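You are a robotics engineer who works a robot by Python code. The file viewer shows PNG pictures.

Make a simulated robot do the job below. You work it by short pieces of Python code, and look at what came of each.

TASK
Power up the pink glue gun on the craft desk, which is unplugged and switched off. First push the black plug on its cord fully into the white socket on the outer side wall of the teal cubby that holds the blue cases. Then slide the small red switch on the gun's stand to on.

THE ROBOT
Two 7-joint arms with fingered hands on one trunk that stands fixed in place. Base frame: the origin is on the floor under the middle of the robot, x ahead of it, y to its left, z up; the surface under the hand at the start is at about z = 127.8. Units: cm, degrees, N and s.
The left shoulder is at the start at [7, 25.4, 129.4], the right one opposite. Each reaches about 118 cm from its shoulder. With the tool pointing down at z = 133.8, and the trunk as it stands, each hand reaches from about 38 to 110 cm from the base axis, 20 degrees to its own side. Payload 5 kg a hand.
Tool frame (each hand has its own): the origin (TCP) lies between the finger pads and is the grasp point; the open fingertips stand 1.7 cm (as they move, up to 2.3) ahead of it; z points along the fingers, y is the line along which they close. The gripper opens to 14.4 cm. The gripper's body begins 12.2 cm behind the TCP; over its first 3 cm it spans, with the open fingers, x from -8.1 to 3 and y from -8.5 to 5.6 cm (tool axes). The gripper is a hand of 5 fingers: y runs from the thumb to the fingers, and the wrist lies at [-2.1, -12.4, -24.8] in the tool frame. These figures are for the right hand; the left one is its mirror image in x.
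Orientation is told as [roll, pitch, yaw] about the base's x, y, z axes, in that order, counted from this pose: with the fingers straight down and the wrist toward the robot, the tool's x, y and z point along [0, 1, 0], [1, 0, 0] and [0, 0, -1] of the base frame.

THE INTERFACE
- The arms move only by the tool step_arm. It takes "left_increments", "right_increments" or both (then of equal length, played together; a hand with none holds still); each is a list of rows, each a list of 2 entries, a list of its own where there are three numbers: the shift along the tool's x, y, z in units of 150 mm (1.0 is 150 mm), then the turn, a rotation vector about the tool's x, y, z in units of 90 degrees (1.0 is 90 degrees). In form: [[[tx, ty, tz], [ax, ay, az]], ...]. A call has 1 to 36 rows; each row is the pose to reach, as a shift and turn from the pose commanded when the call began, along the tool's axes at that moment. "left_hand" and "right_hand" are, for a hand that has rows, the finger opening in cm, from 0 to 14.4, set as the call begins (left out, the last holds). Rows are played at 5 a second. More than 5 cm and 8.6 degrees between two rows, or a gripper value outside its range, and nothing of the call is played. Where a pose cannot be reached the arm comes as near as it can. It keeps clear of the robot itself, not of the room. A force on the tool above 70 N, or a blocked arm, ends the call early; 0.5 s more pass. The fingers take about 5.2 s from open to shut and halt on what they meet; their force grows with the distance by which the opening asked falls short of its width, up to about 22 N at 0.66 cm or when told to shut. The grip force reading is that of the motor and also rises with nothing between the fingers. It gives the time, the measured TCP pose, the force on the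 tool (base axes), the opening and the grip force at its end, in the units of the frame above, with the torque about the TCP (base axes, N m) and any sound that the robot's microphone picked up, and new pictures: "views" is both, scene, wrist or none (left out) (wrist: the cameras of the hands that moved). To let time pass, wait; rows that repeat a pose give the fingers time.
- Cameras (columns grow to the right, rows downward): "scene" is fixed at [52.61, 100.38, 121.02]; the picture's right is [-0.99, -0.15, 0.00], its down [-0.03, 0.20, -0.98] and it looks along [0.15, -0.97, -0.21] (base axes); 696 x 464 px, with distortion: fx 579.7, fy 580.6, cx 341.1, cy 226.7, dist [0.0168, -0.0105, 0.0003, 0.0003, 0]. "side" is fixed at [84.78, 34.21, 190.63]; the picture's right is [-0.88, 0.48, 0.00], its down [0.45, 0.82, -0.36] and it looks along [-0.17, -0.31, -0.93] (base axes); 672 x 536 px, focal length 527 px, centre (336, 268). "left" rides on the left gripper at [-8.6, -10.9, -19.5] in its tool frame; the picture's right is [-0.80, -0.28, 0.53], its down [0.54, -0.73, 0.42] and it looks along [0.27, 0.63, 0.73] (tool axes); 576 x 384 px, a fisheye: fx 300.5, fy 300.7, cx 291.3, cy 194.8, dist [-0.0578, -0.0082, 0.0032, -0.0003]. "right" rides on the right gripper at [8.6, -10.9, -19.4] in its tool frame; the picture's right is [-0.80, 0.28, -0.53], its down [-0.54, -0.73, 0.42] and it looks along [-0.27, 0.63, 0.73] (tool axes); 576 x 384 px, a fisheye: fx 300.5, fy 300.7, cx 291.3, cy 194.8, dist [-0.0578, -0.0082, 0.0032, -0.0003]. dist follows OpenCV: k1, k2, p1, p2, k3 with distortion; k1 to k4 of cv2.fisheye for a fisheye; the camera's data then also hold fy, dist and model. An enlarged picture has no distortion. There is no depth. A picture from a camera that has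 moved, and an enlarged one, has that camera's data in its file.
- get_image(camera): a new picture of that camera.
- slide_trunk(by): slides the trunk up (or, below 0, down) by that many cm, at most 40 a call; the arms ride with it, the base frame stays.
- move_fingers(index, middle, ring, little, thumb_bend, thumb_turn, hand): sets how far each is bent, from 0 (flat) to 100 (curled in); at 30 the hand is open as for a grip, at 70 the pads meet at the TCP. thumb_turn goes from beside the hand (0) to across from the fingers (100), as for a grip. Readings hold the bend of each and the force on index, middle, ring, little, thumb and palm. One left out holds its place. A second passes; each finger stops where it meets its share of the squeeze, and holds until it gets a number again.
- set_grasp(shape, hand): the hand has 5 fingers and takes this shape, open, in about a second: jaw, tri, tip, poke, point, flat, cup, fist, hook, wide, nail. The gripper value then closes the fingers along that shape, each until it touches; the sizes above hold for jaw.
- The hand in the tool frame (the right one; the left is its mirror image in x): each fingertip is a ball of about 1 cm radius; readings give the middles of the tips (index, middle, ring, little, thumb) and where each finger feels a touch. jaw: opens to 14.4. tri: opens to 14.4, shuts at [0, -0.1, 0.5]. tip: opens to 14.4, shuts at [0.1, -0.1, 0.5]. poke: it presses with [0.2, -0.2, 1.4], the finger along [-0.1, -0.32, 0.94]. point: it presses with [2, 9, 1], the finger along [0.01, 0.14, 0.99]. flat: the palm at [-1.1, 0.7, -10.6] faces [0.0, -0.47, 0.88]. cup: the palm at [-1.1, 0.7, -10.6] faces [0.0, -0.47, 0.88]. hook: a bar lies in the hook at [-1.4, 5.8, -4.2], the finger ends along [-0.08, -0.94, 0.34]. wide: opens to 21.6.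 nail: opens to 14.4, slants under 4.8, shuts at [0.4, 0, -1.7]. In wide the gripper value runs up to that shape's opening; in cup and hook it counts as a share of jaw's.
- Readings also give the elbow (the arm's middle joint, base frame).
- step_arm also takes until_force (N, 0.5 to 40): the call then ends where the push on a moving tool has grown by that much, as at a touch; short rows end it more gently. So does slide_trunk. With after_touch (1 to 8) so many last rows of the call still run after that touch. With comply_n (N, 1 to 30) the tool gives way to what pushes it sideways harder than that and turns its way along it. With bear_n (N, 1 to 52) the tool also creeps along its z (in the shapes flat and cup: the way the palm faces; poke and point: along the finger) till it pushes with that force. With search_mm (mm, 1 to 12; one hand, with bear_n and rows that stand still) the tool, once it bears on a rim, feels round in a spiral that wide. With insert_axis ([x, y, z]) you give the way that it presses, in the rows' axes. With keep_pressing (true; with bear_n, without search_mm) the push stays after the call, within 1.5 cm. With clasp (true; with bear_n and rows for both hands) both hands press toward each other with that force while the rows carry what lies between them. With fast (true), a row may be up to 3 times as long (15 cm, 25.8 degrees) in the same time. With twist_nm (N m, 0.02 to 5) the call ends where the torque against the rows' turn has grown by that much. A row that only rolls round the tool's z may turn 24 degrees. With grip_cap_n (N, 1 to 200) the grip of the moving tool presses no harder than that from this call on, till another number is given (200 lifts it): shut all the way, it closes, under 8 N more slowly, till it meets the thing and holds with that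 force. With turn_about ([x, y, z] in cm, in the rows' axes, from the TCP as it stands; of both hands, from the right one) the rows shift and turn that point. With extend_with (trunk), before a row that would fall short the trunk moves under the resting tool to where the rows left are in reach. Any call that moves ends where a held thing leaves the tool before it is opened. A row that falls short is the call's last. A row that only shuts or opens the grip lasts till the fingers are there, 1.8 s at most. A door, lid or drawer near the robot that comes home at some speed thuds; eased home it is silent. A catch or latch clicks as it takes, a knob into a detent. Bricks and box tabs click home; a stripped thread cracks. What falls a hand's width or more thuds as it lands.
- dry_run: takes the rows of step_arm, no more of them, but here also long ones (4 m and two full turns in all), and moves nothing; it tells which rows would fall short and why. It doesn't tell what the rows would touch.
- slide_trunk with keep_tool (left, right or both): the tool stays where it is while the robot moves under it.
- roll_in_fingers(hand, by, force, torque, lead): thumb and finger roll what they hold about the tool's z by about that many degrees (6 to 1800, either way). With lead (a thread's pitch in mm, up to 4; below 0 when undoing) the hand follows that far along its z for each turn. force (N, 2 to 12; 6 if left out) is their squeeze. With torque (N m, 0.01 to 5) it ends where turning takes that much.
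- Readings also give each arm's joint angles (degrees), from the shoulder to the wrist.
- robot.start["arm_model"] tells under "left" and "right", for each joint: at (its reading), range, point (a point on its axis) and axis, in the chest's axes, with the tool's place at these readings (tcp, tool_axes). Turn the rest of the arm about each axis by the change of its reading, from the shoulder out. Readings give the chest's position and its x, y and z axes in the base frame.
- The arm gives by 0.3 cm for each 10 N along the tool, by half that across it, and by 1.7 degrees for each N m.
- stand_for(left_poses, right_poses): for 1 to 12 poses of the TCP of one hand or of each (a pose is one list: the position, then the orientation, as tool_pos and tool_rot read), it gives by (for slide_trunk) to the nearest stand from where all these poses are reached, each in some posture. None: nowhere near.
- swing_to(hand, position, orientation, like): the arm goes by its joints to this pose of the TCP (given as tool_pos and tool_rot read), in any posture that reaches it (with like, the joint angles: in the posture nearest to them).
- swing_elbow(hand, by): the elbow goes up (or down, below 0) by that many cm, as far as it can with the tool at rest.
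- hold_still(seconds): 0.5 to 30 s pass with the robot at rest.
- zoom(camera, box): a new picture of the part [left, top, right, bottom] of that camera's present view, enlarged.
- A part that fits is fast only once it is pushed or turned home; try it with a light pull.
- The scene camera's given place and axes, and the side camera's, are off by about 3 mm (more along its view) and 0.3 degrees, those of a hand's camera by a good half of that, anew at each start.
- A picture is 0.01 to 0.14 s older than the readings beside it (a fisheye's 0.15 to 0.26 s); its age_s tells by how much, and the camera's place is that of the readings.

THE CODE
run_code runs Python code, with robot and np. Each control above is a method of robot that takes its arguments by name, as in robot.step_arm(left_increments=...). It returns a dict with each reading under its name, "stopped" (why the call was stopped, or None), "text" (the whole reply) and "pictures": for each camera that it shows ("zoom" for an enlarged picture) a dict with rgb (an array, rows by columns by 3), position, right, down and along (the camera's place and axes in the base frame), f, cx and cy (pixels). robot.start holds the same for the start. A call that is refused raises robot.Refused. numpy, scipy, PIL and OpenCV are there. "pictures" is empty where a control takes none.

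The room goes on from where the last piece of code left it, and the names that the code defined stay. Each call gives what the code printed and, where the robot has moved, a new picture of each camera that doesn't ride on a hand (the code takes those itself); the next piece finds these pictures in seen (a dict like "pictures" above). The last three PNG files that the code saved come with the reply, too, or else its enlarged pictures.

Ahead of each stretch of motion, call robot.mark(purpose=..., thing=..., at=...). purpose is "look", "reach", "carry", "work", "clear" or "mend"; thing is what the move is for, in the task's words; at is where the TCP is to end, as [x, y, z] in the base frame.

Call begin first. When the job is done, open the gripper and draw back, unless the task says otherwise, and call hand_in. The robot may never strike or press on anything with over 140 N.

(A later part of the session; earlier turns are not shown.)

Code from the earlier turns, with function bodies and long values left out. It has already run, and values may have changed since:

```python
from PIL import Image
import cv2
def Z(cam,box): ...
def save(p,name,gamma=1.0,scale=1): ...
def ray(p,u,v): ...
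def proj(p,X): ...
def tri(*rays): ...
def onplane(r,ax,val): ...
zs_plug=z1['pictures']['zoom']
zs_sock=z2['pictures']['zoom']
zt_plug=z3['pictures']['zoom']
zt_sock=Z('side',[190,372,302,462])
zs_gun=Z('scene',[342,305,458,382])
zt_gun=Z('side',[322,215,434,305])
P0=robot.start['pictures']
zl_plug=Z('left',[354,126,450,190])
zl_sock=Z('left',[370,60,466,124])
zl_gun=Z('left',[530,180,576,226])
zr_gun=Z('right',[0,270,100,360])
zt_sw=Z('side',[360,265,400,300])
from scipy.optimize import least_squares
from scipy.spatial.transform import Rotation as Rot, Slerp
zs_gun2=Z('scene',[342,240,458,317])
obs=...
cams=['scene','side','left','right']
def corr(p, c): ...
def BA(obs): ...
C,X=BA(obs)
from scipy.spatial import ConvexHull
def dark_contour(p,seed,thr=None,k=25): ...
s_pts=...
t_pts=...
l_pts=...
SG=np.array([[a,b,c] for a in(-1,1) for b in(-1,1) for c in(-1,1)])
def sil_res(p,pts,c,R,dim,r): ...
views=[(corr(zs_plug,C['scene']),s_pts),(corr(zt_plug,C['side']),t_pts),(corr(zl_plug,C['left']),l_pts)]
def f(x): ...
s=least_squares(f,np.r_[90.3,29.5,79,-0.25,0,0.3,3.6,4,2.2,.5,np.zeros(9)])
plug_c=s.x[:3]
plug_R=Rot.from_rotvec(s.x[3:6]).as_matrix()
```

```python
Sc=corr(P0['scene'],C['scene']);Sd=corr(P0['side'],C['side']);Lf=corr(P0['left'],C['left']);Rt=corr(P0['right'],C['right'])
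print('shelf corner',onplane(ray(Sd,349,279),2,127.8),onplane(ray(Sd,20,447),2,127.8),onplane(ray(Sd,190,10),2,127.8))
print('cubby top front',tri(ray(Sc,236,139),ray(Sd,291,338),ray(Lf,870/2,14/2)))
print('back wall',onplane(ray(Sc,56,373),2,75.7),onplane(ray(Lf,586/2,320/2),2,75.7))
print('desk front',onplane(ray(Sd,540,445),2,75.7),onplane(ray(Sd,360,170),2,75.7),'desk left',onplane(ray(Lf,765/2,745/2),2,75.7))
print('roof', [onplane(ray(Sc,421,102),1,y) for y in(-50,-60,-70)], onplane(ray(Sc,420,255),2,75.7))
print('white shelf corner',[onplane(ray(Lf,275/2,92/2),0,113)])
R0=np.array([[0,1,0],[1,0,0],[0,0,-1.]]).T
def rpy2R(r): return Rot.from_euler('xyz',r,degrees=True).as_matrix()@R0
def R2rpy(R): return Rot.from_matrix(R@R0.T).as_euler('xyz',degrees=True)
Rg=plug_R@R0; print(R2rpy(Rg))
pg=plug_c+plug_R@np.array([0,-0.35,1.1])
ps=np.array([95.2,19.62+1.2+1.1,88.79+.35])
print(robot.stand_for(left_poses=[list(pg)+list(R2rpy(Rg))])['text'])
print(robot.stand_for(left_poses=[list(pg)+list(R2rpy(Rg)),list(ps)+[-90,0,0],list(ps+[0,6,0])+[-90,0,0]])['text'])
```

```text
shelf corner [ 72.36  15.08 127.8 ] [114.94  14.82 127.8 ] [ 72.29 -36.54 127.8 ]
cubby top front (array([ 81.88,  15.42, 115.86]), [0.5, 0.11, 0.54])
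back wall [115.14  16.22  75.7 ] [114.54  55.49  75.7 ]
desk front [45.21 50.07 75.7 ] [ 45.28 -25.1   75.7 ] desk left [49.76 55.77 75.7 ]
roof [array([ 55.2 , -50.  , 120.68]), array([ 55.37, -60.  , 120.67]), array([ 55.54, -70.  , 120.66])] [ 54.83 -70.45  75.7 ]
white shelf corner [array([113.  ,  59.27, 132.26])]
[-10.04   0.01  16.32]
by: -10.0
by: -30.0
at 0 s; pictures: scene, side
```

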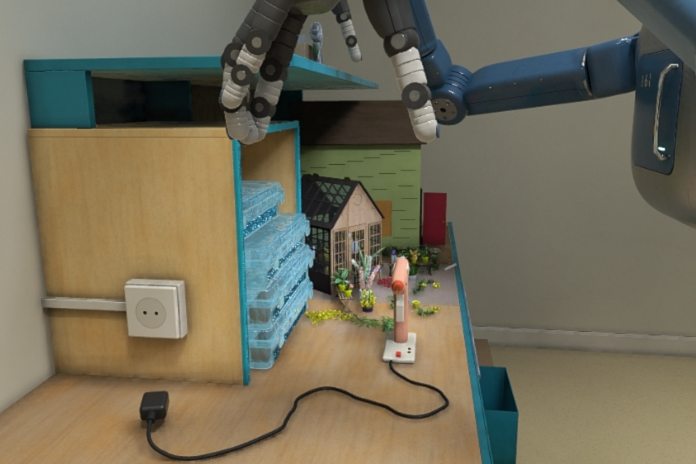

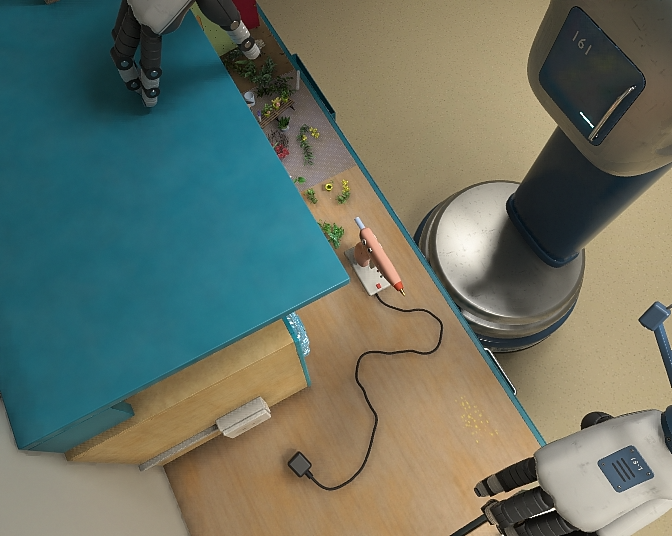

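```python
AM=robot.start['arm_model']
def FK(side,q,chest=None,cax=None):
    m=AM[side];R=np.eye(3);t=np.zeros(3);pts=[]
    for i in range(7):
        p=np.array(m['point'][i]);a=np.array(m['axis'][i]);a=a/np.linalg.norm(a)
        pts.append(R@p+t)
        Ri=Rot.from_rotvec(a*np.radians(q[i]-m['at'][i])).as_matrix()
        t=t+R@(p-Ri@p);R=R@Ri
    tcp=R@np.array(m['tcp'])+t;Rt_=R@np.array(m['tool_axes']).T
    A=np.array(robot.start['chest axes'] if cax is None else cax).T;c=np.array(robot.start['chest position'] if chest is None else chest)
    return A@tcp+c,A@Rt_,np.array(pts)@A.T+c
def IK(side,p,R,q0,dz,w=0.01):
    c=np.array(robot.start['chest position'])+[0,0,dz];rg=np.array(AM[side]['range'])
    q0=np.clip(q0,rg[:,0]+.1,rg[:,1]-.1)
    def f(q):
        t,Rr,_=FK(side,q,c)
        return np.r_[t-p,Rot.from_matrix(Rr@R.T).as_rotvec()*40,(q-q0)*w]
    s=least_squares(f,q0,bounds=(rg[:,0],rg[:,1]))
    return s.x,np.linalg.norm(s.fun[:6]),FK(side,s.x,c)[2]
S=robot.start
print(FK('left',S['left_joint angles']))
def interp(p0,Ra,p1,Rb,n):
    sl=Slerp([0,1],Rot.from_matrix([Ra,Rb]))
    return [(np.array(p0)+(np.array(p1)-p0)*t,sl(t).as_matrix()) for t in np.linspace(0,1,n+1)[1:]]
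Rs=rpy2R([-90,0,0])
for dz in(-25,-30,-35):
    print('dz',dz)
    q=np.array(S['left_joint angles']);p=np.array(S['left_tool_pos'])+[0,0,dz];R=rpy2R(S['left_tool_rot'])
    for nm,(p1,R1) in dict(pre=(pg+[0,2,10],Rg),g=(pg,Rg),up=(pg+[0,0,10],Rg),pre2=(ps+[0,6,0],Rs),s=(ps,Rs)).items():
        for pp,RR in interp(p,R,p1,R1,6): q,e,pts=IK('left',pp,RR,q,dz)
        p,R=p1,R1
        print(nm,q.round(0),round(e,2),'elbow',pts[3].round(0),'wrist',pts[5].round(0))
```

```text
(array([ 60.42,  45.74, 119.03]), array([[-0.,  1.,  0.],
       [ 1.,  0., -0.],
       [-0.,  0., -1.]]), array([[  7.04,  17.16, 129.39],
       [  7.05,  25.36, 129.39],
       [ 10.8 ,  37.9 , 124.31],
       [ 22.44,  67.12, 114.5 ],
       [ 32.21,  62.72, 123.92],
       [ 47.9 ,  47.87, 143.81],
       [ 51.24,  47.86, 139.43]]))
dz -25
pre [ 63.  31. -29.  85.  36. -95.  41.] 0.0 elbow [45. 48. 89.] wrist [ 77.  34. 114.]
g [ 55.  31. -31.  87.  33. -88.  43.] 0.0 elbow [42. 48. 83.] wrist [ 77.  32. 104.]
up [ 63.  30. -30.  86.  36. -96.  42.] 0.0 elbow [45. 47. 88.] wrist [ 77.  32. 114.]
pre2 [ 48.  16.  11.  57.  86. -73.  19.] 0.01 elbow [43. 39. 77.] wrist [83. 53. 87.]
s [ 46.  12.   9.  63.  84. -69.  22.] 0.0 elbow [42. 36. 75.] wrist [83. 47. 87.]
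dz -30
pre [ 68.  31. -30.  84.  38. -98.  40.] 0.0 elbow [46. 48. 87.] wrist [ 77.  34. 114.]
g [ 59.  31. -31.  87.  35. -92.  43.] 0.0 elbow [44. 48. 81.] wrist [ 77.  32. 104.]
up [ 68.  30. -30.  84.  37. -99.  42.] 0.0 elbow [47. 47. 87.] wrist [ 77.  32. 114.]
pre2 [ 51.  16.  12.  60.  84. -74.  24.] 0.0 elbow [44. 39. 74.] wrist [83. 53. 87.]
s [ 49.  12.  10.  65.  81. -70.  27.] 0.0 elbow [44. 36. 72.] wrist [83. 47. 87.]
dz -35
pre [  73.   30.  -30.   81.   39. -101.   40.] 0.0 elbow [47. 47. 85.] wrist [ 77.  34. 114.]
g [ 64.  31. -31.  86.  36. -95.  43.] 0.0 elbow [45. 48. 79.] wrist [ 77.  32. 104.]
up [  73.   29.  -31.   82.   38. -101.   41.] 0.0 elbow [48. 46. 85.] wrist [ 77.  32. 114.]
pre2 [ 54.  16.  12.  62.  82. -75.  28.] 0.0 elbow [45. 39. 71.] wrist [83. 53. 87.]
s [ 52.  12.  10.  67.  79. -72.  31.] 0.0 elbow [45. 36. 69.] wrist [83. 47. 87.]
at 0 s; pictures: none, as the robot has not moved
```

```python
def IKe(side,p,R,q0,dz,ez):
    c=np.array(robot.start['chest position'])+[0,0,dz];rg=np.array(AM[side]['range'])
    q0=np.clip(q0,rg[:,0]+.1,rg[:,1]-.1)
    def f(q):
        t,Rr,pts=FK(side,q,c)
        return np.r_[t-p,Rot.from_matrix(Rr@R.T).as_rotvec()*40,(pts[3,2]-ez)*0.05,(q-q0)*0.0005]
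    s=least_squares(f,q0,bounds=(rg[:,0],rg[:,1]))
    return s.x,np.linalg.norm(s.fun[:6]),FK(side,s.x,c)[2]
for dz in(-10,-15,-20,-25,-30):
    for nm,(p1,R1) in dict(g=(pg,Rg),pre2=(ps+[0,6,0],Rs),s=(ps,Rs)).items():
        for ez in (90,100,110):
            q,e,pts=IKe('left',p1,R1,np.array([55,31,-31,87,33,-88,43.]),dz,ez)
            print(dz,nm,q.round(0),round(e,2),'elbow',pts[3].round(0))
```

```text
-10 g [ 42.  27. -26.  84.  25. -78.  40.] 0.0 elbow [38. 45. 90.]
-10 g [ 56.  40. -55.  84.  40. -67.  57.] 0.0 elbow [ 39.  53. 100.]
-10 g [ 74.  45. -84.  84.  50. -57.  69.] 0.0 elbow [ 41.  56. 110.]
-10 pre2 [ 47.  15.  14.  41.  90. -73.  -1.] 0.0 elbow [42. 38. 91.]
-10 pre2 [ 56.  35. -57.  41. 164. -53. -17.] 0.0 elbow [41. 50. 99.]
-10 pre2 [ 56.  35. -57.  41. 164. -54. -17.] 0.02 elbow [41. 50. 99.]
-10 s [ 44.  21. -13.  48. 114. -58.   0.] 0.0 elbow [40. 41. 90.]
-10 s [ 54.  35. -58.  48. 164. -46. -17.] 0.01 elbow [41. 50. 98.]
-10 s [ 55.  35. -58.  48. 164. -46. -17.] 0.03 elbow [41. 50. 98.]
-15 g [ 49.  33. -35.  86.  32. -79.  46.] 0.0 elbow [39. 49. 90.]
-15 g [ 64.  43. -63.  86.  45. -68.  60.] 0.0 elbow [ 40.  55. 100.]
-15 g [ 83.  46. -92.  86.  55. -57.  71.] 0.0 elbow [ 42.  57. 110.]
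-15 pre2 [ 49.  32. -29.  48. 132. -55.  -0.] 0.0 elbow [40. 49. 90.]
-15 pre2 [ 58.  39. -59.  48. 164. -49. -13.] 0.01 elbow [40. 53. 96.]
-15 pre2 [ 58.  39. -59.  48. 164. -49. -13.] 0.03 elbow [40. 53. 96.]
-15 s [ 49.  33. -38.  54. 139. -47.  -1.] 0.0 elbow [40. 49. 90.]
-15 s [ 57.  38. -60.  54. 164. -42. -12.] 0.01 elbow [40. 52. 95.]
-15 s [ 57.  38. -60.  54. 164. -42. -12.] 0.04 elbow [40. 52. 95.]
-20 g [ 56.  37. -42.  87.  38. -80.  50.] 0.0 elbow [41. 52. 90.]
-20 g [ 73.  45. -70.  87.  51. -68.  62.] 0.0 elbow [ 41.  56. 100.]
-20 g [ 92.  47. -99.  87.  61. -56.  71.] 0.0 elbow [ 42.  57. 110.]
-20 pre2 [ 55.  39. -47.  53. 149. -49.  -2.] 0.0 elbow [40. 53. 90.]
-20 pre2 [ 61.  42. -61.  53. 164. -46.  -8.] 0.02 elbow [40. 55. 93.]
-20 pre2 [ 61.  42. -61.  53. 164. -46.  -8.] 0.04 elbow [40. 55. 93.]
-20 s [ 56.  39. -52.  59. 153. -41.  -2.] 0.0 elbow [40. 53. 90.]
-20 s [ 60.  41. -62.  59. 164. -40.  -8.] 0.02 elbow [40. 54. 92.]
-20 s [ 60.  41. -62.  59. 164. -40.  -8.] 0.05 elbow [40. 54. 92.]
-25 g [ 64.  40. -49.  87.  44. -80.  53.] 0.0 elbow [42. 53. 90.]
-25 g [ 81.  46. -77.  87.  57. -69.  63.] 0.0 elbow [ 41.  57. 100.]
-25 g [ 101.   46. -107.   87.   67.  -56.   71.] 0.0 elbow [ 42.  57. 110.]
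-25 pre2 [ 63.  44. -61.  57. 161. -45.  -3.] 0.0 elbow [40. 56. 90.]
-25 pre2 [ 64.  45. -63.  57. 164. -44.  -4.] 0.02 elbow [40. 56. 91.]
-25 pre2 [ 65.  45. -64.  57. 164. -44.  -4.] 0.05 elbow [40. 56. 91.]
-25 s [ 64.  43. -64.  63. 163. -38.  -4.] 0.0 elbow [40. 55. 90.]
-25 s [ 64.  43. -65.  63. 164. -37.  -4.] 0.03 elbow [40. 55. 90.]
-25 s [ 65.  43. -65.  63. 164. -37.  -4.] 0.05 elbow [40. 55. 90.]
-30 g [ 72.  42. -56.  87.  50. -81.  55.] 0.0 elbow [43. 55. 90.]
-30 g [ 90.  47. -85.  87.  63. -68.  64.] 0.0 elbow [ 42.  57. 100.]
-30 g [ 110.   45. -114.   87.   74.  -55.   70.] 0.0 elbow [ 41.  56. 110.]
-30 pre2 [ 69.  47. -66.  60. 164. -43.  -1.] 0.0 elbow [40. 57. 88.]
-30 pre2 [ 69.  47. -66.  60. 164. -43.  -0.] 0.03 elbow [40. 57. 88.]
-30 pre2 [ 69.  47. -66.  60. 164. -43.  -0.] 0.06 elbow [40. 57. 88.]
-30 s [ 69.  45. -68.  65. 164. -36.  -0.] 0.01 elbow [40. 56. 88.]
-30 s [ 69.  45. -68.  65. 164. -36.  -0.] 0.03 elbow [40. 56. 88.]
-30 s [ 69.  45. -68.  65. 164. -36.  -0.] 0.06 elbow [41. 56. 88.]
at 0 s; pictures: none, as the robot has not moved
```

```python
last=dict(robot.start)
def pose(side,r=None):
    r=r or last
    return np.array(r[side+'_tool_pos'],float),rpy2R(r[side+'_tool_rot'])
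def rows_of(p0,Ra,poses):
    return [[list(map(float,Ra.T@(p-p0)/15)),list(map(float,Rot.from_matrix(Ra.T@R).as_rotvec(degrees=True)/90))] for p,R in poses]
def ang(Ra,Rb): return np.degrees(Rot.from_matrix(Ra.T@Rb).magnitude())
def path(p0,Ra,wps,ds=3.5,da=6.5):
    out=[]
    for w in wps:
        p1,Rb=np.array(w[0],float),w[1];d=w[2] if len(w)>2 else ds
        n=max(1,int(np.ceil(max(np.linalg.norm(p1-p0)/d,ang(Ra,Rb)/da))))
        out+=interp(p0,Ra,p1,Rb,n);p0,Ra=p1,Rb
    return out
p0,Ra=pose('left')
for dz in(-12,-16,-20):
    up=np.array([0,0,-dz])
    ps_=path(p0,Ra,[(pg+[0,2,10]+up,Rg),(pg+up,Rg),(pg+[0,0,8]+up,Rg),(ps+[0,6,0]+up,Rs),(ps+up,Rs)],8,15)
    r=robot.dry_run(left_increments=rows_of(p0,Ra,ps_));print(dz,len(ps_),r['text']);print([k for k in r])
```

```text
-12 15 every row is in reach
left fingertips at the last pose, as now bent (base frame): [[103.2, 21.3, 102.2], [103.3, 21.2, 99.7], [103.4, 21.8, 97.4], [103.1, 24.4, 95.2], [86.8, 21.5, 101.3]]
['stopped', 'text', 'every row is in reach', 'left fingertips at the last pose, as now bent (base frame)', 'pictures']
-16 15 every row is in reach
left fingertips at the last pose, as now bent (base frame): [[103.2, 21.3, 106.2], [103.3, 21.2, 103.7], [103.4, 21.8, 101.4], [103.1, 24.4, 99.2], [86.8, 21.5, 105.3]]
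['stopped', 'text', 'every row is in reach', 'left fingertips at the last pose, as now bent (base frame)', 'pictures']
-20 15 every row is in reach
left fingertips at the last pose, as now bent (base frame): [[103.2, 21.3, 110.2], [103.3, 21.2, 107.7], [103.4, 21.8, 105.4], [103.1, 24.4, 103.2], [86.8, 21.5, 109.3]]
['stopped', 'text', 'every row is in reach', 'left fingertips at the last pose, as now bent (base frame)', 'pictures']
at 0 s; pictures: scene, side
```

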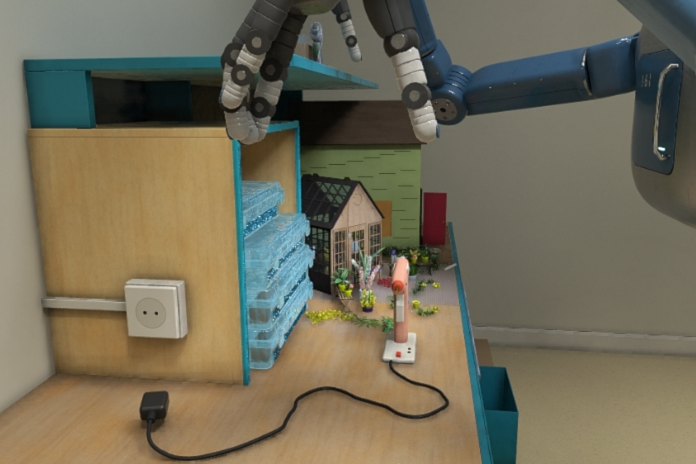

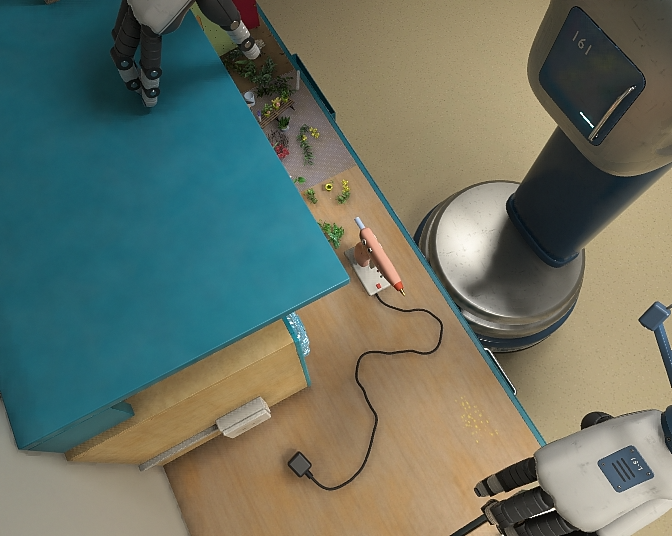

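```python
def show(r,side='left'):
    global last
    last=r
    print('stopped:',r['stopped'])
    for k,v in r.items():
        if k in('text','pictures','stopped','chest axes'):continue
        if k.startswith('right' if side=='left' else 'left') and not k.endswith('tool_pos'):continue
        print(' ',k,v)
    return r
def ease(p0,Ra,p1,Rb,n):
    sl=Slerp([0,1],Rot.from_matrix([Ra,Rb]));t=np.linspace(0,1,n+1)[1:];t=np.clip(0.4*t+0.6*(3*t**2-2*t**3),0,1)
    return [(np.array(p0)+(np.array(p1)-p0)*a,sl(a).as_matrix()) for a in t]
pre=pg+plug_R@np.array([0,0,10.])
pl,Rl=pose('left');pr,Rr=pose('right')
LR=rows_of(pl,Rl,ease(pl,Rl,pre+[0,0,15],Rg,14));RRows=rows_of(pr,Rr,ease(pr,Rr,pr+[2,0,23],rpy2R([0,-28,0]),14))
print(pre,robot.dry_run(left_increments=LR,right_increments=RRows)['text'])
print(IK('right',pr+[2,0,23],rpy2R([0,-28,0]),np.array(S['right_joint angles']),0))
```

```text
[90.01 31.08 89.88] every row is in reach
left fingertips at the last pose, as now bent (base frame): [[98.0, 32.3, 104.7], [97.4, 34.7, 104.2], [96.8, 37.0, 104.4], [95.8, 39.4, 106.6], [82.0, 28.6, 104.7]]
right fingertips at the last pose, as now bent (base frame): [[85.3, -21.7, 156.8], [85.5, -24.2, 156.8], [85.3, -26.5, 157.4], [83.8, -28.7, 159.5], [70.7, -22.6, 149.3]]
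(array([  91.31,   30.56,  -33.53,  100.92,   40.36, -105.17,   35.71]), np.float64(0.0029426186262082165), array([[  7.04, -17.18, 129.39],
       [  7.04, -25.38, 129.39],
       [ 19.12, -32.53, 129.66],
       [ 48.24, -47.52, 133.26],
       [ 52.69, -41.17, 145.24],
       [ 55.45, -24.63, 169.35],
       [ 60.44, -24.62, 167.03]]))
at 0 s; pictures: scene, side
```

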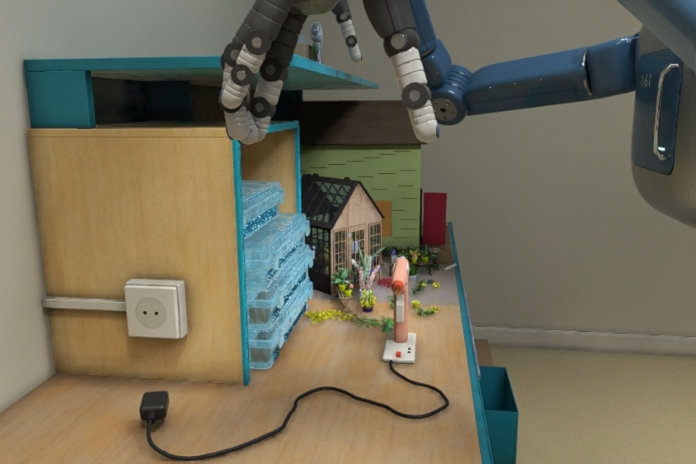

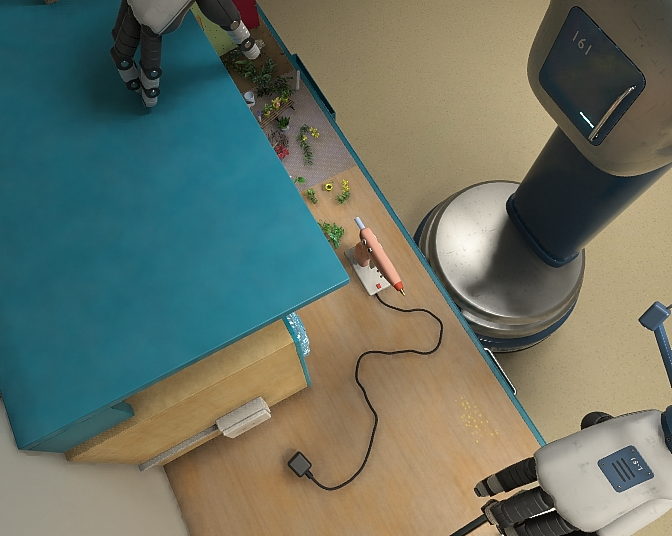

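```python
robot.mark(purpose='reach',thing='black plug',at=[round(float(v),1) for v in pg])
robot.set_grasp(shape='tri',hand='left')
r=show(robot.step_arm(left_increments=LR,right_increments=RRows,left_hand=6.5,views='wrist'))
print(r['right_elbow'],r['right_tool_rot'])
pic1=r['pictures']['left'];save(pic1,'a.png',scale=2)
def zoom_at(cam,P,half=None,pic=None):
    pic=pic or robot.get_image(camera=cam)['pictures'][cam]
    u,v=proj(corr(pic,C[cam]),P)[0];H,W=pic['rgb'].shape[:2]
    hw=half or W/12;hh=hw*H/W
    u=np.clip(u,hw,W-hw);v=np.clip(v,hh,H-hh)
    return Z(cam,[int(round(u-hw)),int(round(v-hh)),int(round(u+hw)),int(round(v+hh))])
sock=(X['h1']+X['h2'])/2
zl_plug1=zoom_at('left',plug_c);save(zl_plug1,'b.png',0.7,1.5)
zl_sock1=zoom_at('left',sock);save(zl_sock1,'c.png',1,1.5)
```

```text
stopped: None
  t 5.0
  left_tool_pos [89.87, 30.95, 105.02]
  left_tool_rot [-9.9, -0.2, 16.4]
  left_ft_force [-0.1, 0.5, 0.9]
  left_wrist_torque [0.04, 0.01, 0.01]
  left_finger_gap 6.54
  left_finger_force 0.0
  left_shape tri
  left_bend [52.0, 52.0, 95.0, 96.0, 52.0, 100.0]
  left_finger forces [0.0, 0.1, 0.0, 0.0, 0.1, 0.1]
  left_fingertips [[-1.13, 4.17, 0.49], [1.26, 4.17, 0.49], [3.59, -0.93, -7.92], [5.15, -1.16, -8.78], [0.01, -4.48, 0.39]]
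  left_joint angles [54.3, 33.9, -30.8, 89.9, 34.9, -88.4, 44.2]
  left_elbow [40.92, 50.47, 108.42]
  right_tool_pos [77.9, -22.57, 153.57]
  left joints allow a turn about the tool's z of [120.0, -120.0]
  trunk travel left (down, up) [-39.1, 54.9]
  chest position [0.82, 0.06, 129.22]
[43.91, -52.78, 138.5] [0.2, -27.9, -0.1]
at 5 s; pictures: scene, side, a.png, b.png, c.png
```

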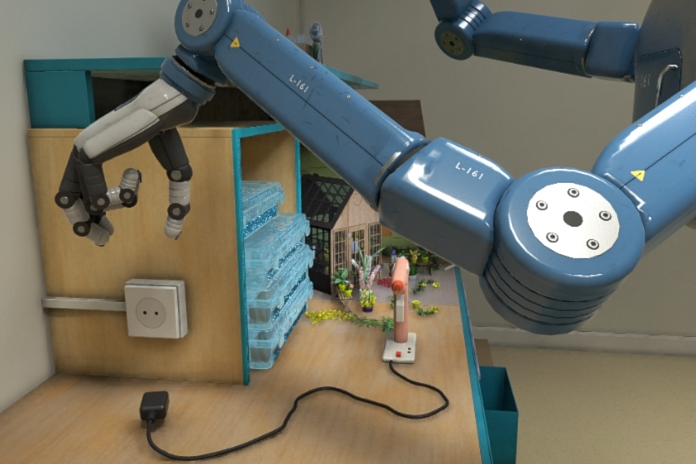

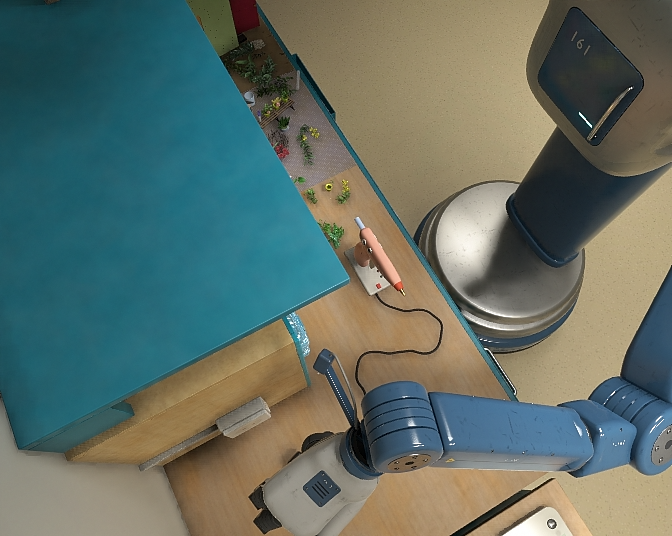

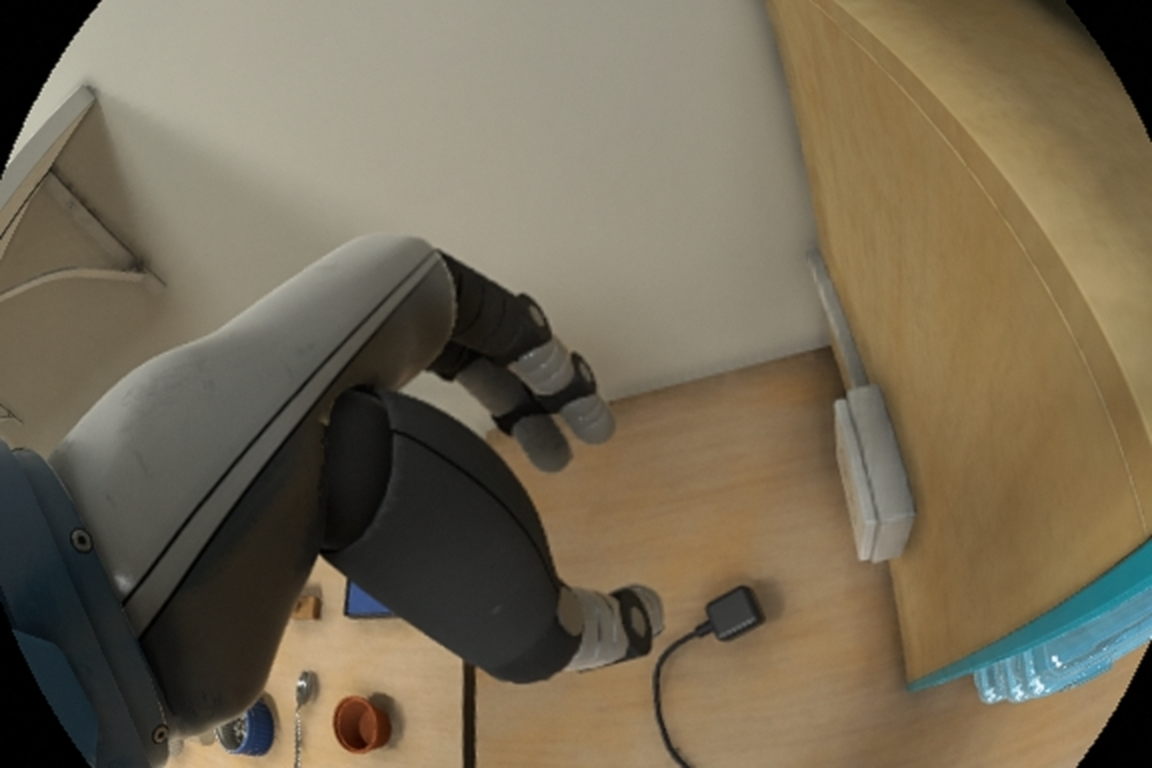

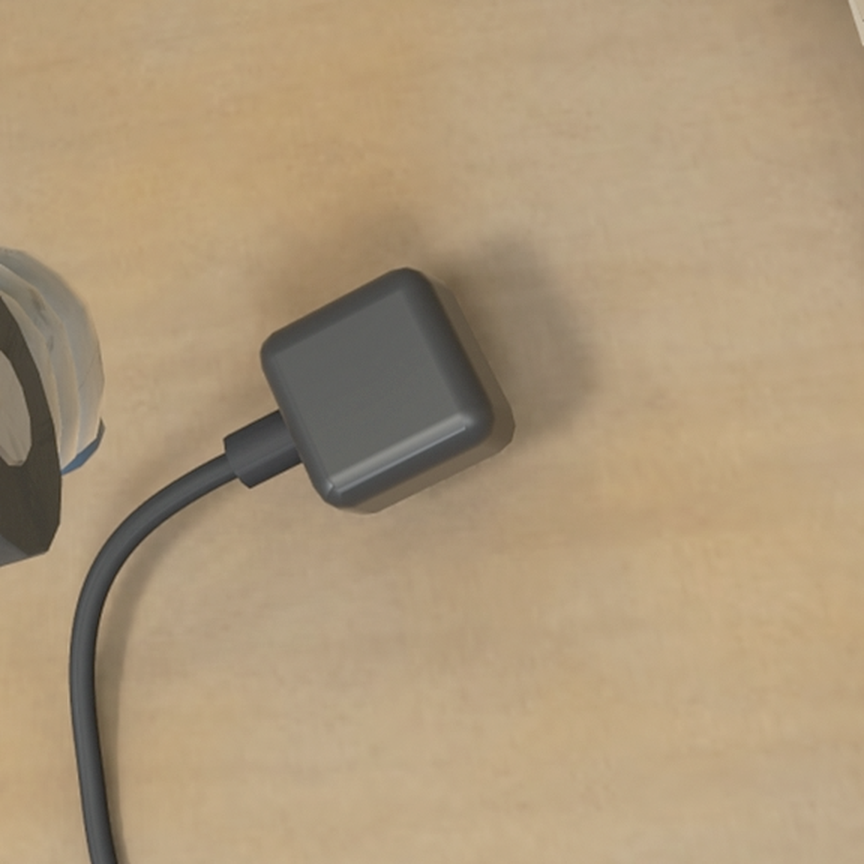

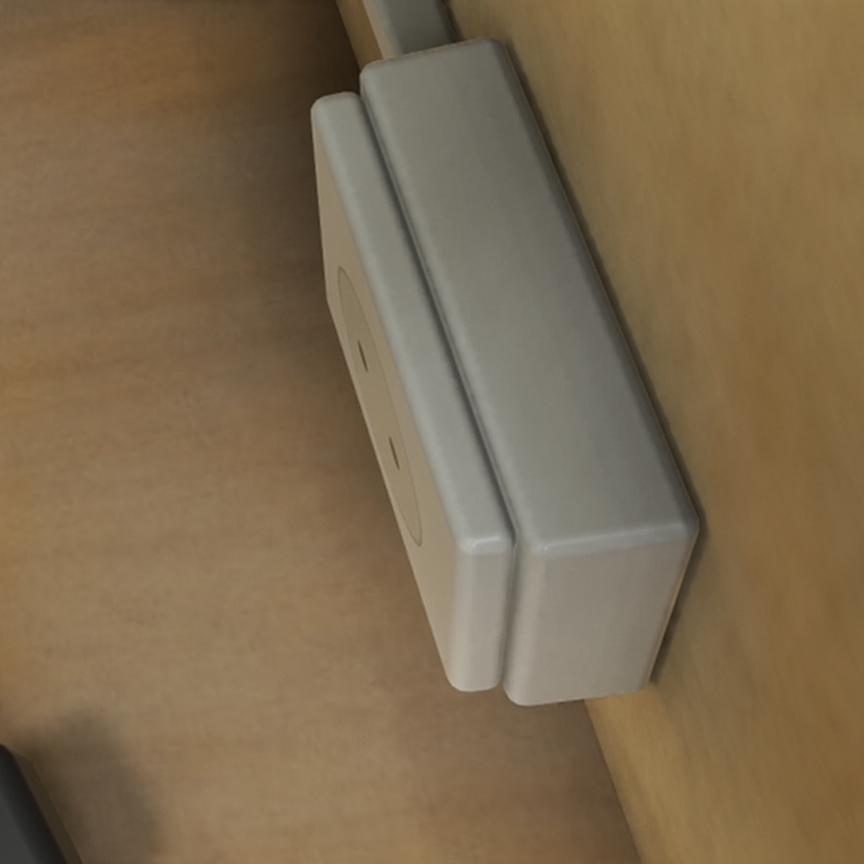

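```python
obs['h1'].append(('left',zl_sock1,362.5/1.5,355.5/1.5));obs['h2'].append(('left',zl_sock1,393.5/1.5,452.5/1.5));obs['sleeve'].append(('left',zl_plug1,234/1.5,464/1.5))
C,X=BA(obs)
r=show(robot.slide_trunk(by=-15))
zl_plug2=zoom_at('left',plug_c);save(zl_plug2,'b.png',0.7,1.5)
zl_sock2=zoom_at('left',sock);save(zl_sock2,'c.png',1,1.5)
zs_hand=Z('scene',[40,270,250,440]);
def overlay(p,cam,pts,name,gamma=1,scale=1.5,rad=None):
    a=(255*(p['rgb']/255.)**gamma).astype(np.uint8);a=cv2.resize(a,None,fx=scale,fy=scale,interpolation=cv2.INTER_CUBIC)
    q=corr(p,C[cam])
    for P in pts:
        u,v=(proj(q,P)[0]+.5)*scale-.5
        cv2.circle(a,(int(round(u)),int(round(v))),2,(255,0,0),-1)
        if rad: cv2.circle(a,(int(round(u)),int(round(v))),int(rad*scale*q['f']/((P-q['position'])@q['along'])),(0,255,0),1)
    Image.fromarray(a).save(name)
def tips(side='left'):
    p,R=pose(side);return p+np.array(last[side+'_fingertips'])@R.T
overlay(zs_hand,'scene',tips(),'a.png',rad=1)
```

```text
cost 6.049844407792847
{'scene': array([ 0.  ,  0.13,  0.44, -0.11, -0.16,  0.34]), 'side': array([ 0.01,  0.09, -0.19,  0.19,  0.07,  0.06]), 'left': array([ 0.01,  0.01, -0.13, -0.05, -0.02,  0.07]), 'right': array([-0.03, -0.04, -0.07,  0.01, -0.04,  0.04])}
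h1 [96.09 19.64 88.92] [0.13 0.14 0.25]
h2 [94.19 19.65 88.92] [0.13 0.14 0.25]
sleeve [89.41 32.82 78.6 ] [0.13 0.14 0.25]
pin [89.64 28.78 75.98] [0.14 0.16 0.27]
sw [57.29  4.41 77.81] [0.17 0.19 0.27]
ledr [55.51  1.16 77.24] [0.17 0.2  0.28]
ledg [55.5   2.66 77.23] [0.17 0.2  0.27]
noz [57.29 12.48 91.67] [0.15 0.16 0.22]
stopped: None
  t 7.3
  left_tool_pos [89.81, 31.1, 90.15]
  left_tool_rot [-9.9, -0.2, 16.4]
  left_ft_force [0.9, 0.7, -0.2]
  left_wrist_torque [0.02, -0.01, 0.0]
  left_finger_gap 6.54
  left_finger_force 0.1
  left_shape tri
  left_bend [52.0, 52.0, 95.0, 96.0, 52.0, 100.0]
  left_finger forces [0.0, 0.0, 0.0, 0.1, 0.0, 0.0]
  left_fingertips [[-1.13, 4.17, 0.49], [1.26, 4.17, 0.49], [3.59, -0.93, -7.92], [5.15, -1.16, -8.78], [0.01, -4.48, 0.39]]
  left_joint angles [54.3, 33.9, -31.0, 89.8, 35.0, -88.1, 44.2]
  left_elbow [40.98, 49.99, 93.87]
  right_tool_pos [77.95, -22.47, 138.64]
  trunk travel left (down, up) [-24.1, 69.9]
  chest position [0.74, 0.09, 114.5]
at 7 s; pictures: scene, side, b.png, c.png, a.png
```

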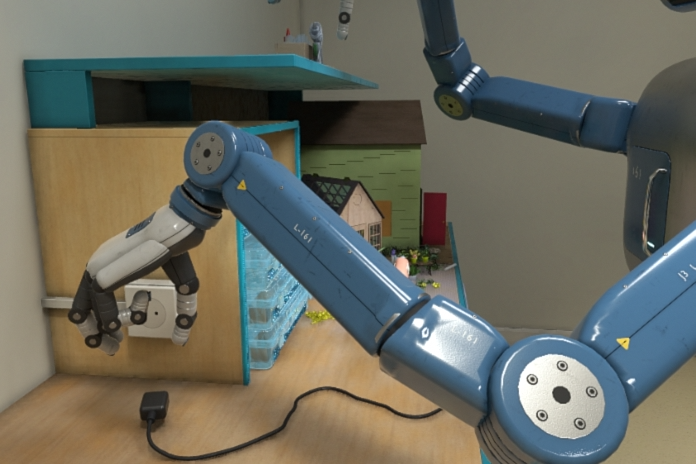

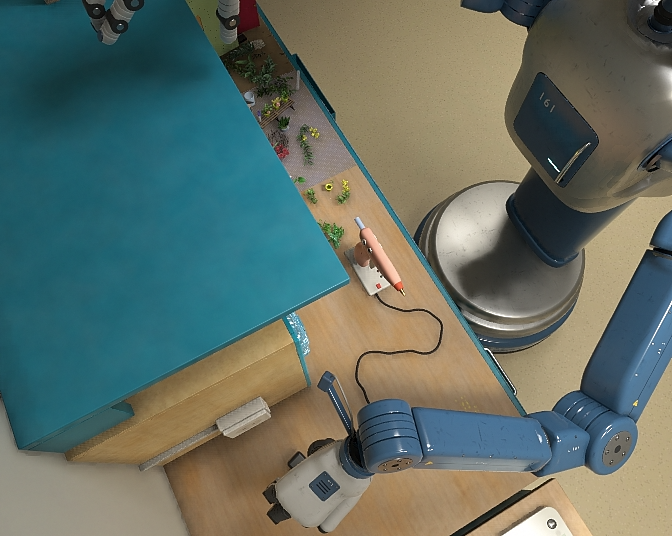

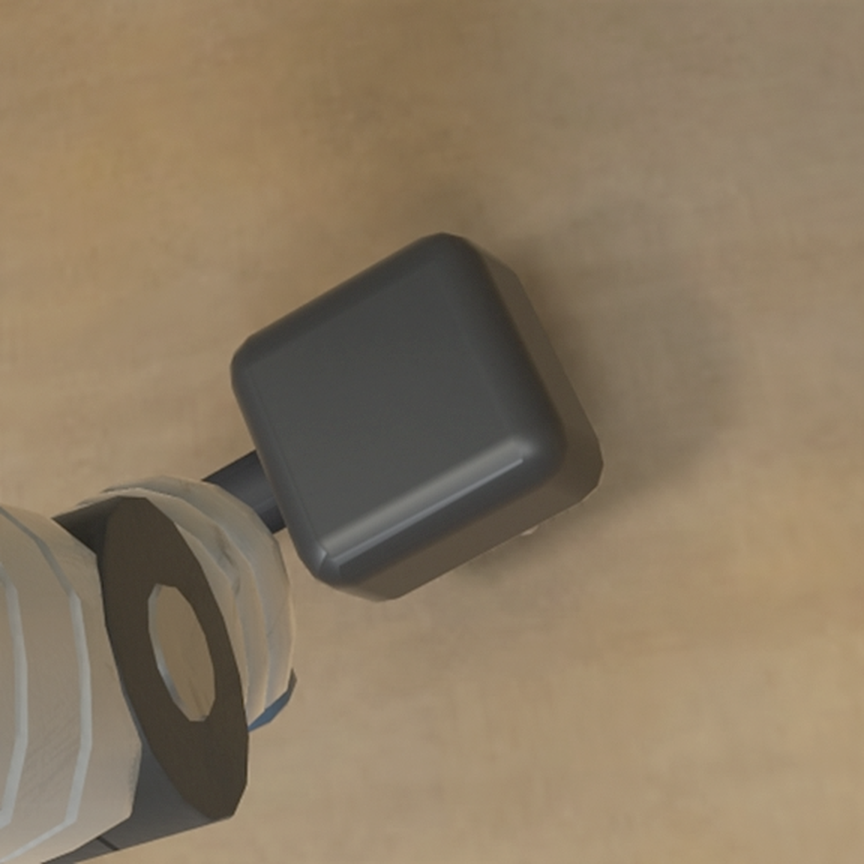

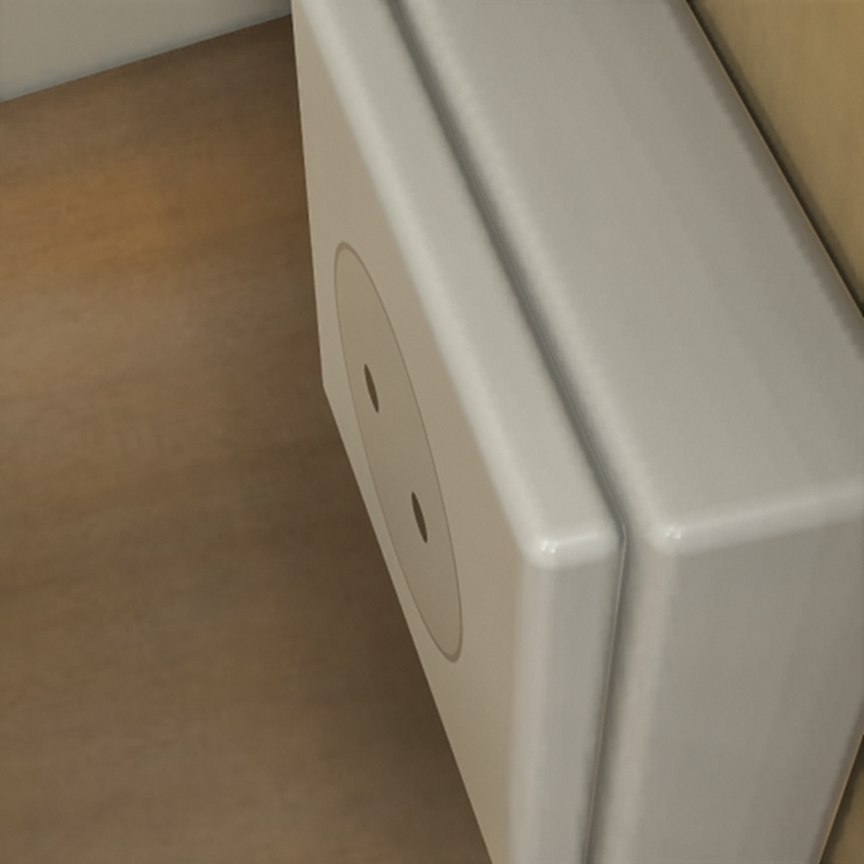

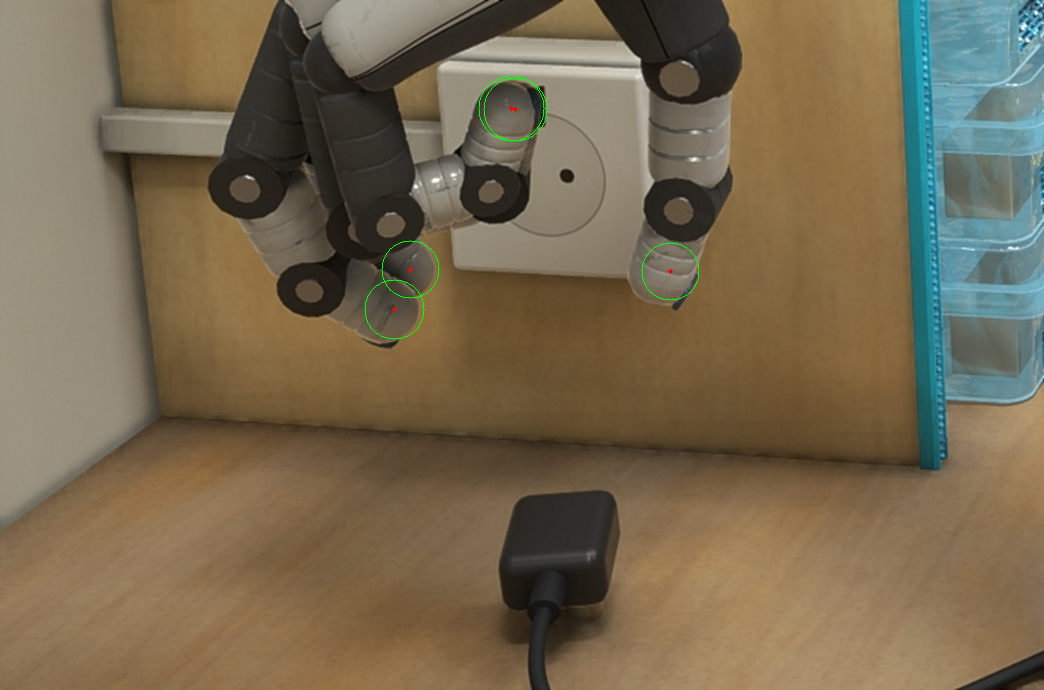

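```python
obs['h1'].append(('left',zl_sock2,371.5/1.5,388/1.5));obs['h2'].append(('left',zl_sock2,419.5/1.5,517.5/1.5))
C,X=BA(obs);sock=(X['h1']+X['h2'])/2
l1=np.array([[405,267],[340,297],[272,332],[260,352],[268,385],[305,470],[325,500],[370,514],[440,484],[503,452],[515,430],[485,355],[450,293]])/1.5-1/6
l2=np.array([[442,233],[340,286],[248,338],[231,370],[243,415],[295,545],[315,577],[385,601],[490,552],[590,497],[603,467],[565,375],[520,282]])/1.5-1/6
views=[(corr(zs_plug,C['scene']),s_pts),(corr(zt_plug,C['side']),t_pts),(corr(zl_plug,C['left']),l_pts),(corr(zl_plug1,C['left']),l1),(corr(zl_plug2,C['left']),l2)]
def f(x):
    R=Rot.from_rotvec(x[3:6]).as_matrix()
    return np.concatenate([sil_res(p,pts,x[:3]+x[10+3*i:13+3*i],R,x[6:9],x[9]) for i,(p,pts) in enumerate(views)]+[x[10:]*0.5])
s=least_squares(f,np.r_[90.3,29.5,79,-0.25,0,0.3,3.6,4,2.2,.5,np.zeros(15)])
print(s.x,np.std(s.fun));plug_c=s.x[:3];plug_R=Rot.from_rotvec(s.x[3:6]).as_matrix();plug_dim=s.x[6:9];plug_r=s.x[9]
print(Rot.from_matrix(plug_R).as_euler('xyz',degrees=True))
Rg=plug_R@R0;pg=plug_c-Rg@np.array([0.05,-0.1,0.55]);print(pg,'camera',pg+Rg@np.array([-8.6,-10.9,-19.5]))
```

```text
cost 13.082520586747055
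{'scene': array([ 0.07,  0.18,  0.34, -0.16, -0.15,  0.05]), 'side': array([-0.03,  0.16, -0.38,  0.34,  0.07, -0.04]), 'left': array([-0.03, -0.  , -0.09, -0.25,  0.25, -0.  ]), 'right': array([ 0.01,  0.06, -0.03, -0.04, -0.  , -0.06])}
h1 [96.09 19.47 88.54] [0.13 0.13 0.2 ]
h2 [94.18 19.47 88.54] [0.13 0.13 0.19]
sleeve [89.31 32.7  78.21] [0.13 0.13 0.2 ]
pin [89.55 28.61 75.56] [0.14 0.15 0.21]
sw [57.09  4.07 77.54] [0.15 0.17 0.23]
ledr [55.3   0.8  76.98] [0.16 0.18 0.24]
ledg [55.29  2.31 76.97] [0.16 0.17 0.24]
noz [57.15 12.25 91.5 ] [0.14 0.15 0.19]
[90.31 29.41 78.62 -0.17 -0.02  0.29  3.6   3.99  2.45  0.64  0.02 -0.01
  0.01  0.02  0.01  0.01 -0.    0.01 -0.    0.    0.01  0.01 -0.04 -0.01
 -0.02] 0.016746918170995842
[-9.97  0.28 16.48]
[90.39 29.49 79.17] camera [81.48 21.54 99.92]
at 7 s; pictures: none, as the robot has not moved
```

```python
pg=np.array([90.43,29.57,79.4])
def go(wps,side='left',ds=3.0,da=6.5,eased=None,**kw):
    p0,Ra=pose(side)
    ps_=ease(p0,Ra,np.array(wps[0][0],float),wps[0][1],eased) if eased else path(p0,Ra,wps,ds,da)
    r=robot.step_arm(**{side+'_increments':rows_of(p0,Ra,ps_)},**kw)
    return show(r,side)
robot.mark(purpose='reach',thing='black plug',at=[90.4,29.6,79.4])
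r=go([(pg,Rg)],eased=8,left_hand=5.2)
zs_g=Z('scene',[96,360,212,437]);overlay(zs_g,'scene',tips(),'a.png',0.7,rad=1)
zl_g=zoom_at('left',plug_c,60);overlay(zl_g,'left',tips(),'b.png',0.7,rad=1)
print((tips()-plug_c)@plug_R)
```

```text
stopped: None
  t 9.4
  left_tool_pos [90.32, 29.36, 79.42]
  left_tool_rot [-10.0, 0.0, 16.3]
  left_ft_force [-1.0, -0.3, 0.7]
  left_wrist_torque [0.0, 0.0, -0.01]
  left_finger_gap 5.13
  left_finger_force 0.1
  left_shape tri
  left_bend [56.0, 56.0, 95.0, 96.0, 56.0, 100.0]
  left_finger forces [0.0, 0.0, 0.0, 0.1, 0.0, 0.0]
  left_fingertips [[-1.23, 3.55, 0.66], [1.26, 3.57, 0.41], [3.47, -1.02, -7.89], [5.26, -1.24, -8.77], [0.0, -3.69, 0.38]]
  left_joint angles [47.2, 32.1, -32.6, 87.1, 30.5, -79.7, 45.2]
  left_elbow [38.73, 48.51, 89.02]
  right_tool_pos [77.99, -22.49, 138.56]
  left joints allow a turn about the tool's z of [120.0, -70.0]
  trunk travel left (down, up) [-24.1, 69.9]
  chest position [0.78, 0.08, 114.49]
[[ 3.54 -1.44  0.13]
 [ 3.57  1.05  0.38]
 [-1.05  3.29  8.66]
 [-1.26  5.08  9.54]
 [-3.69 -0.18  0.38]]
at 9 s; pictures: scene, side, a.png, b.png
```

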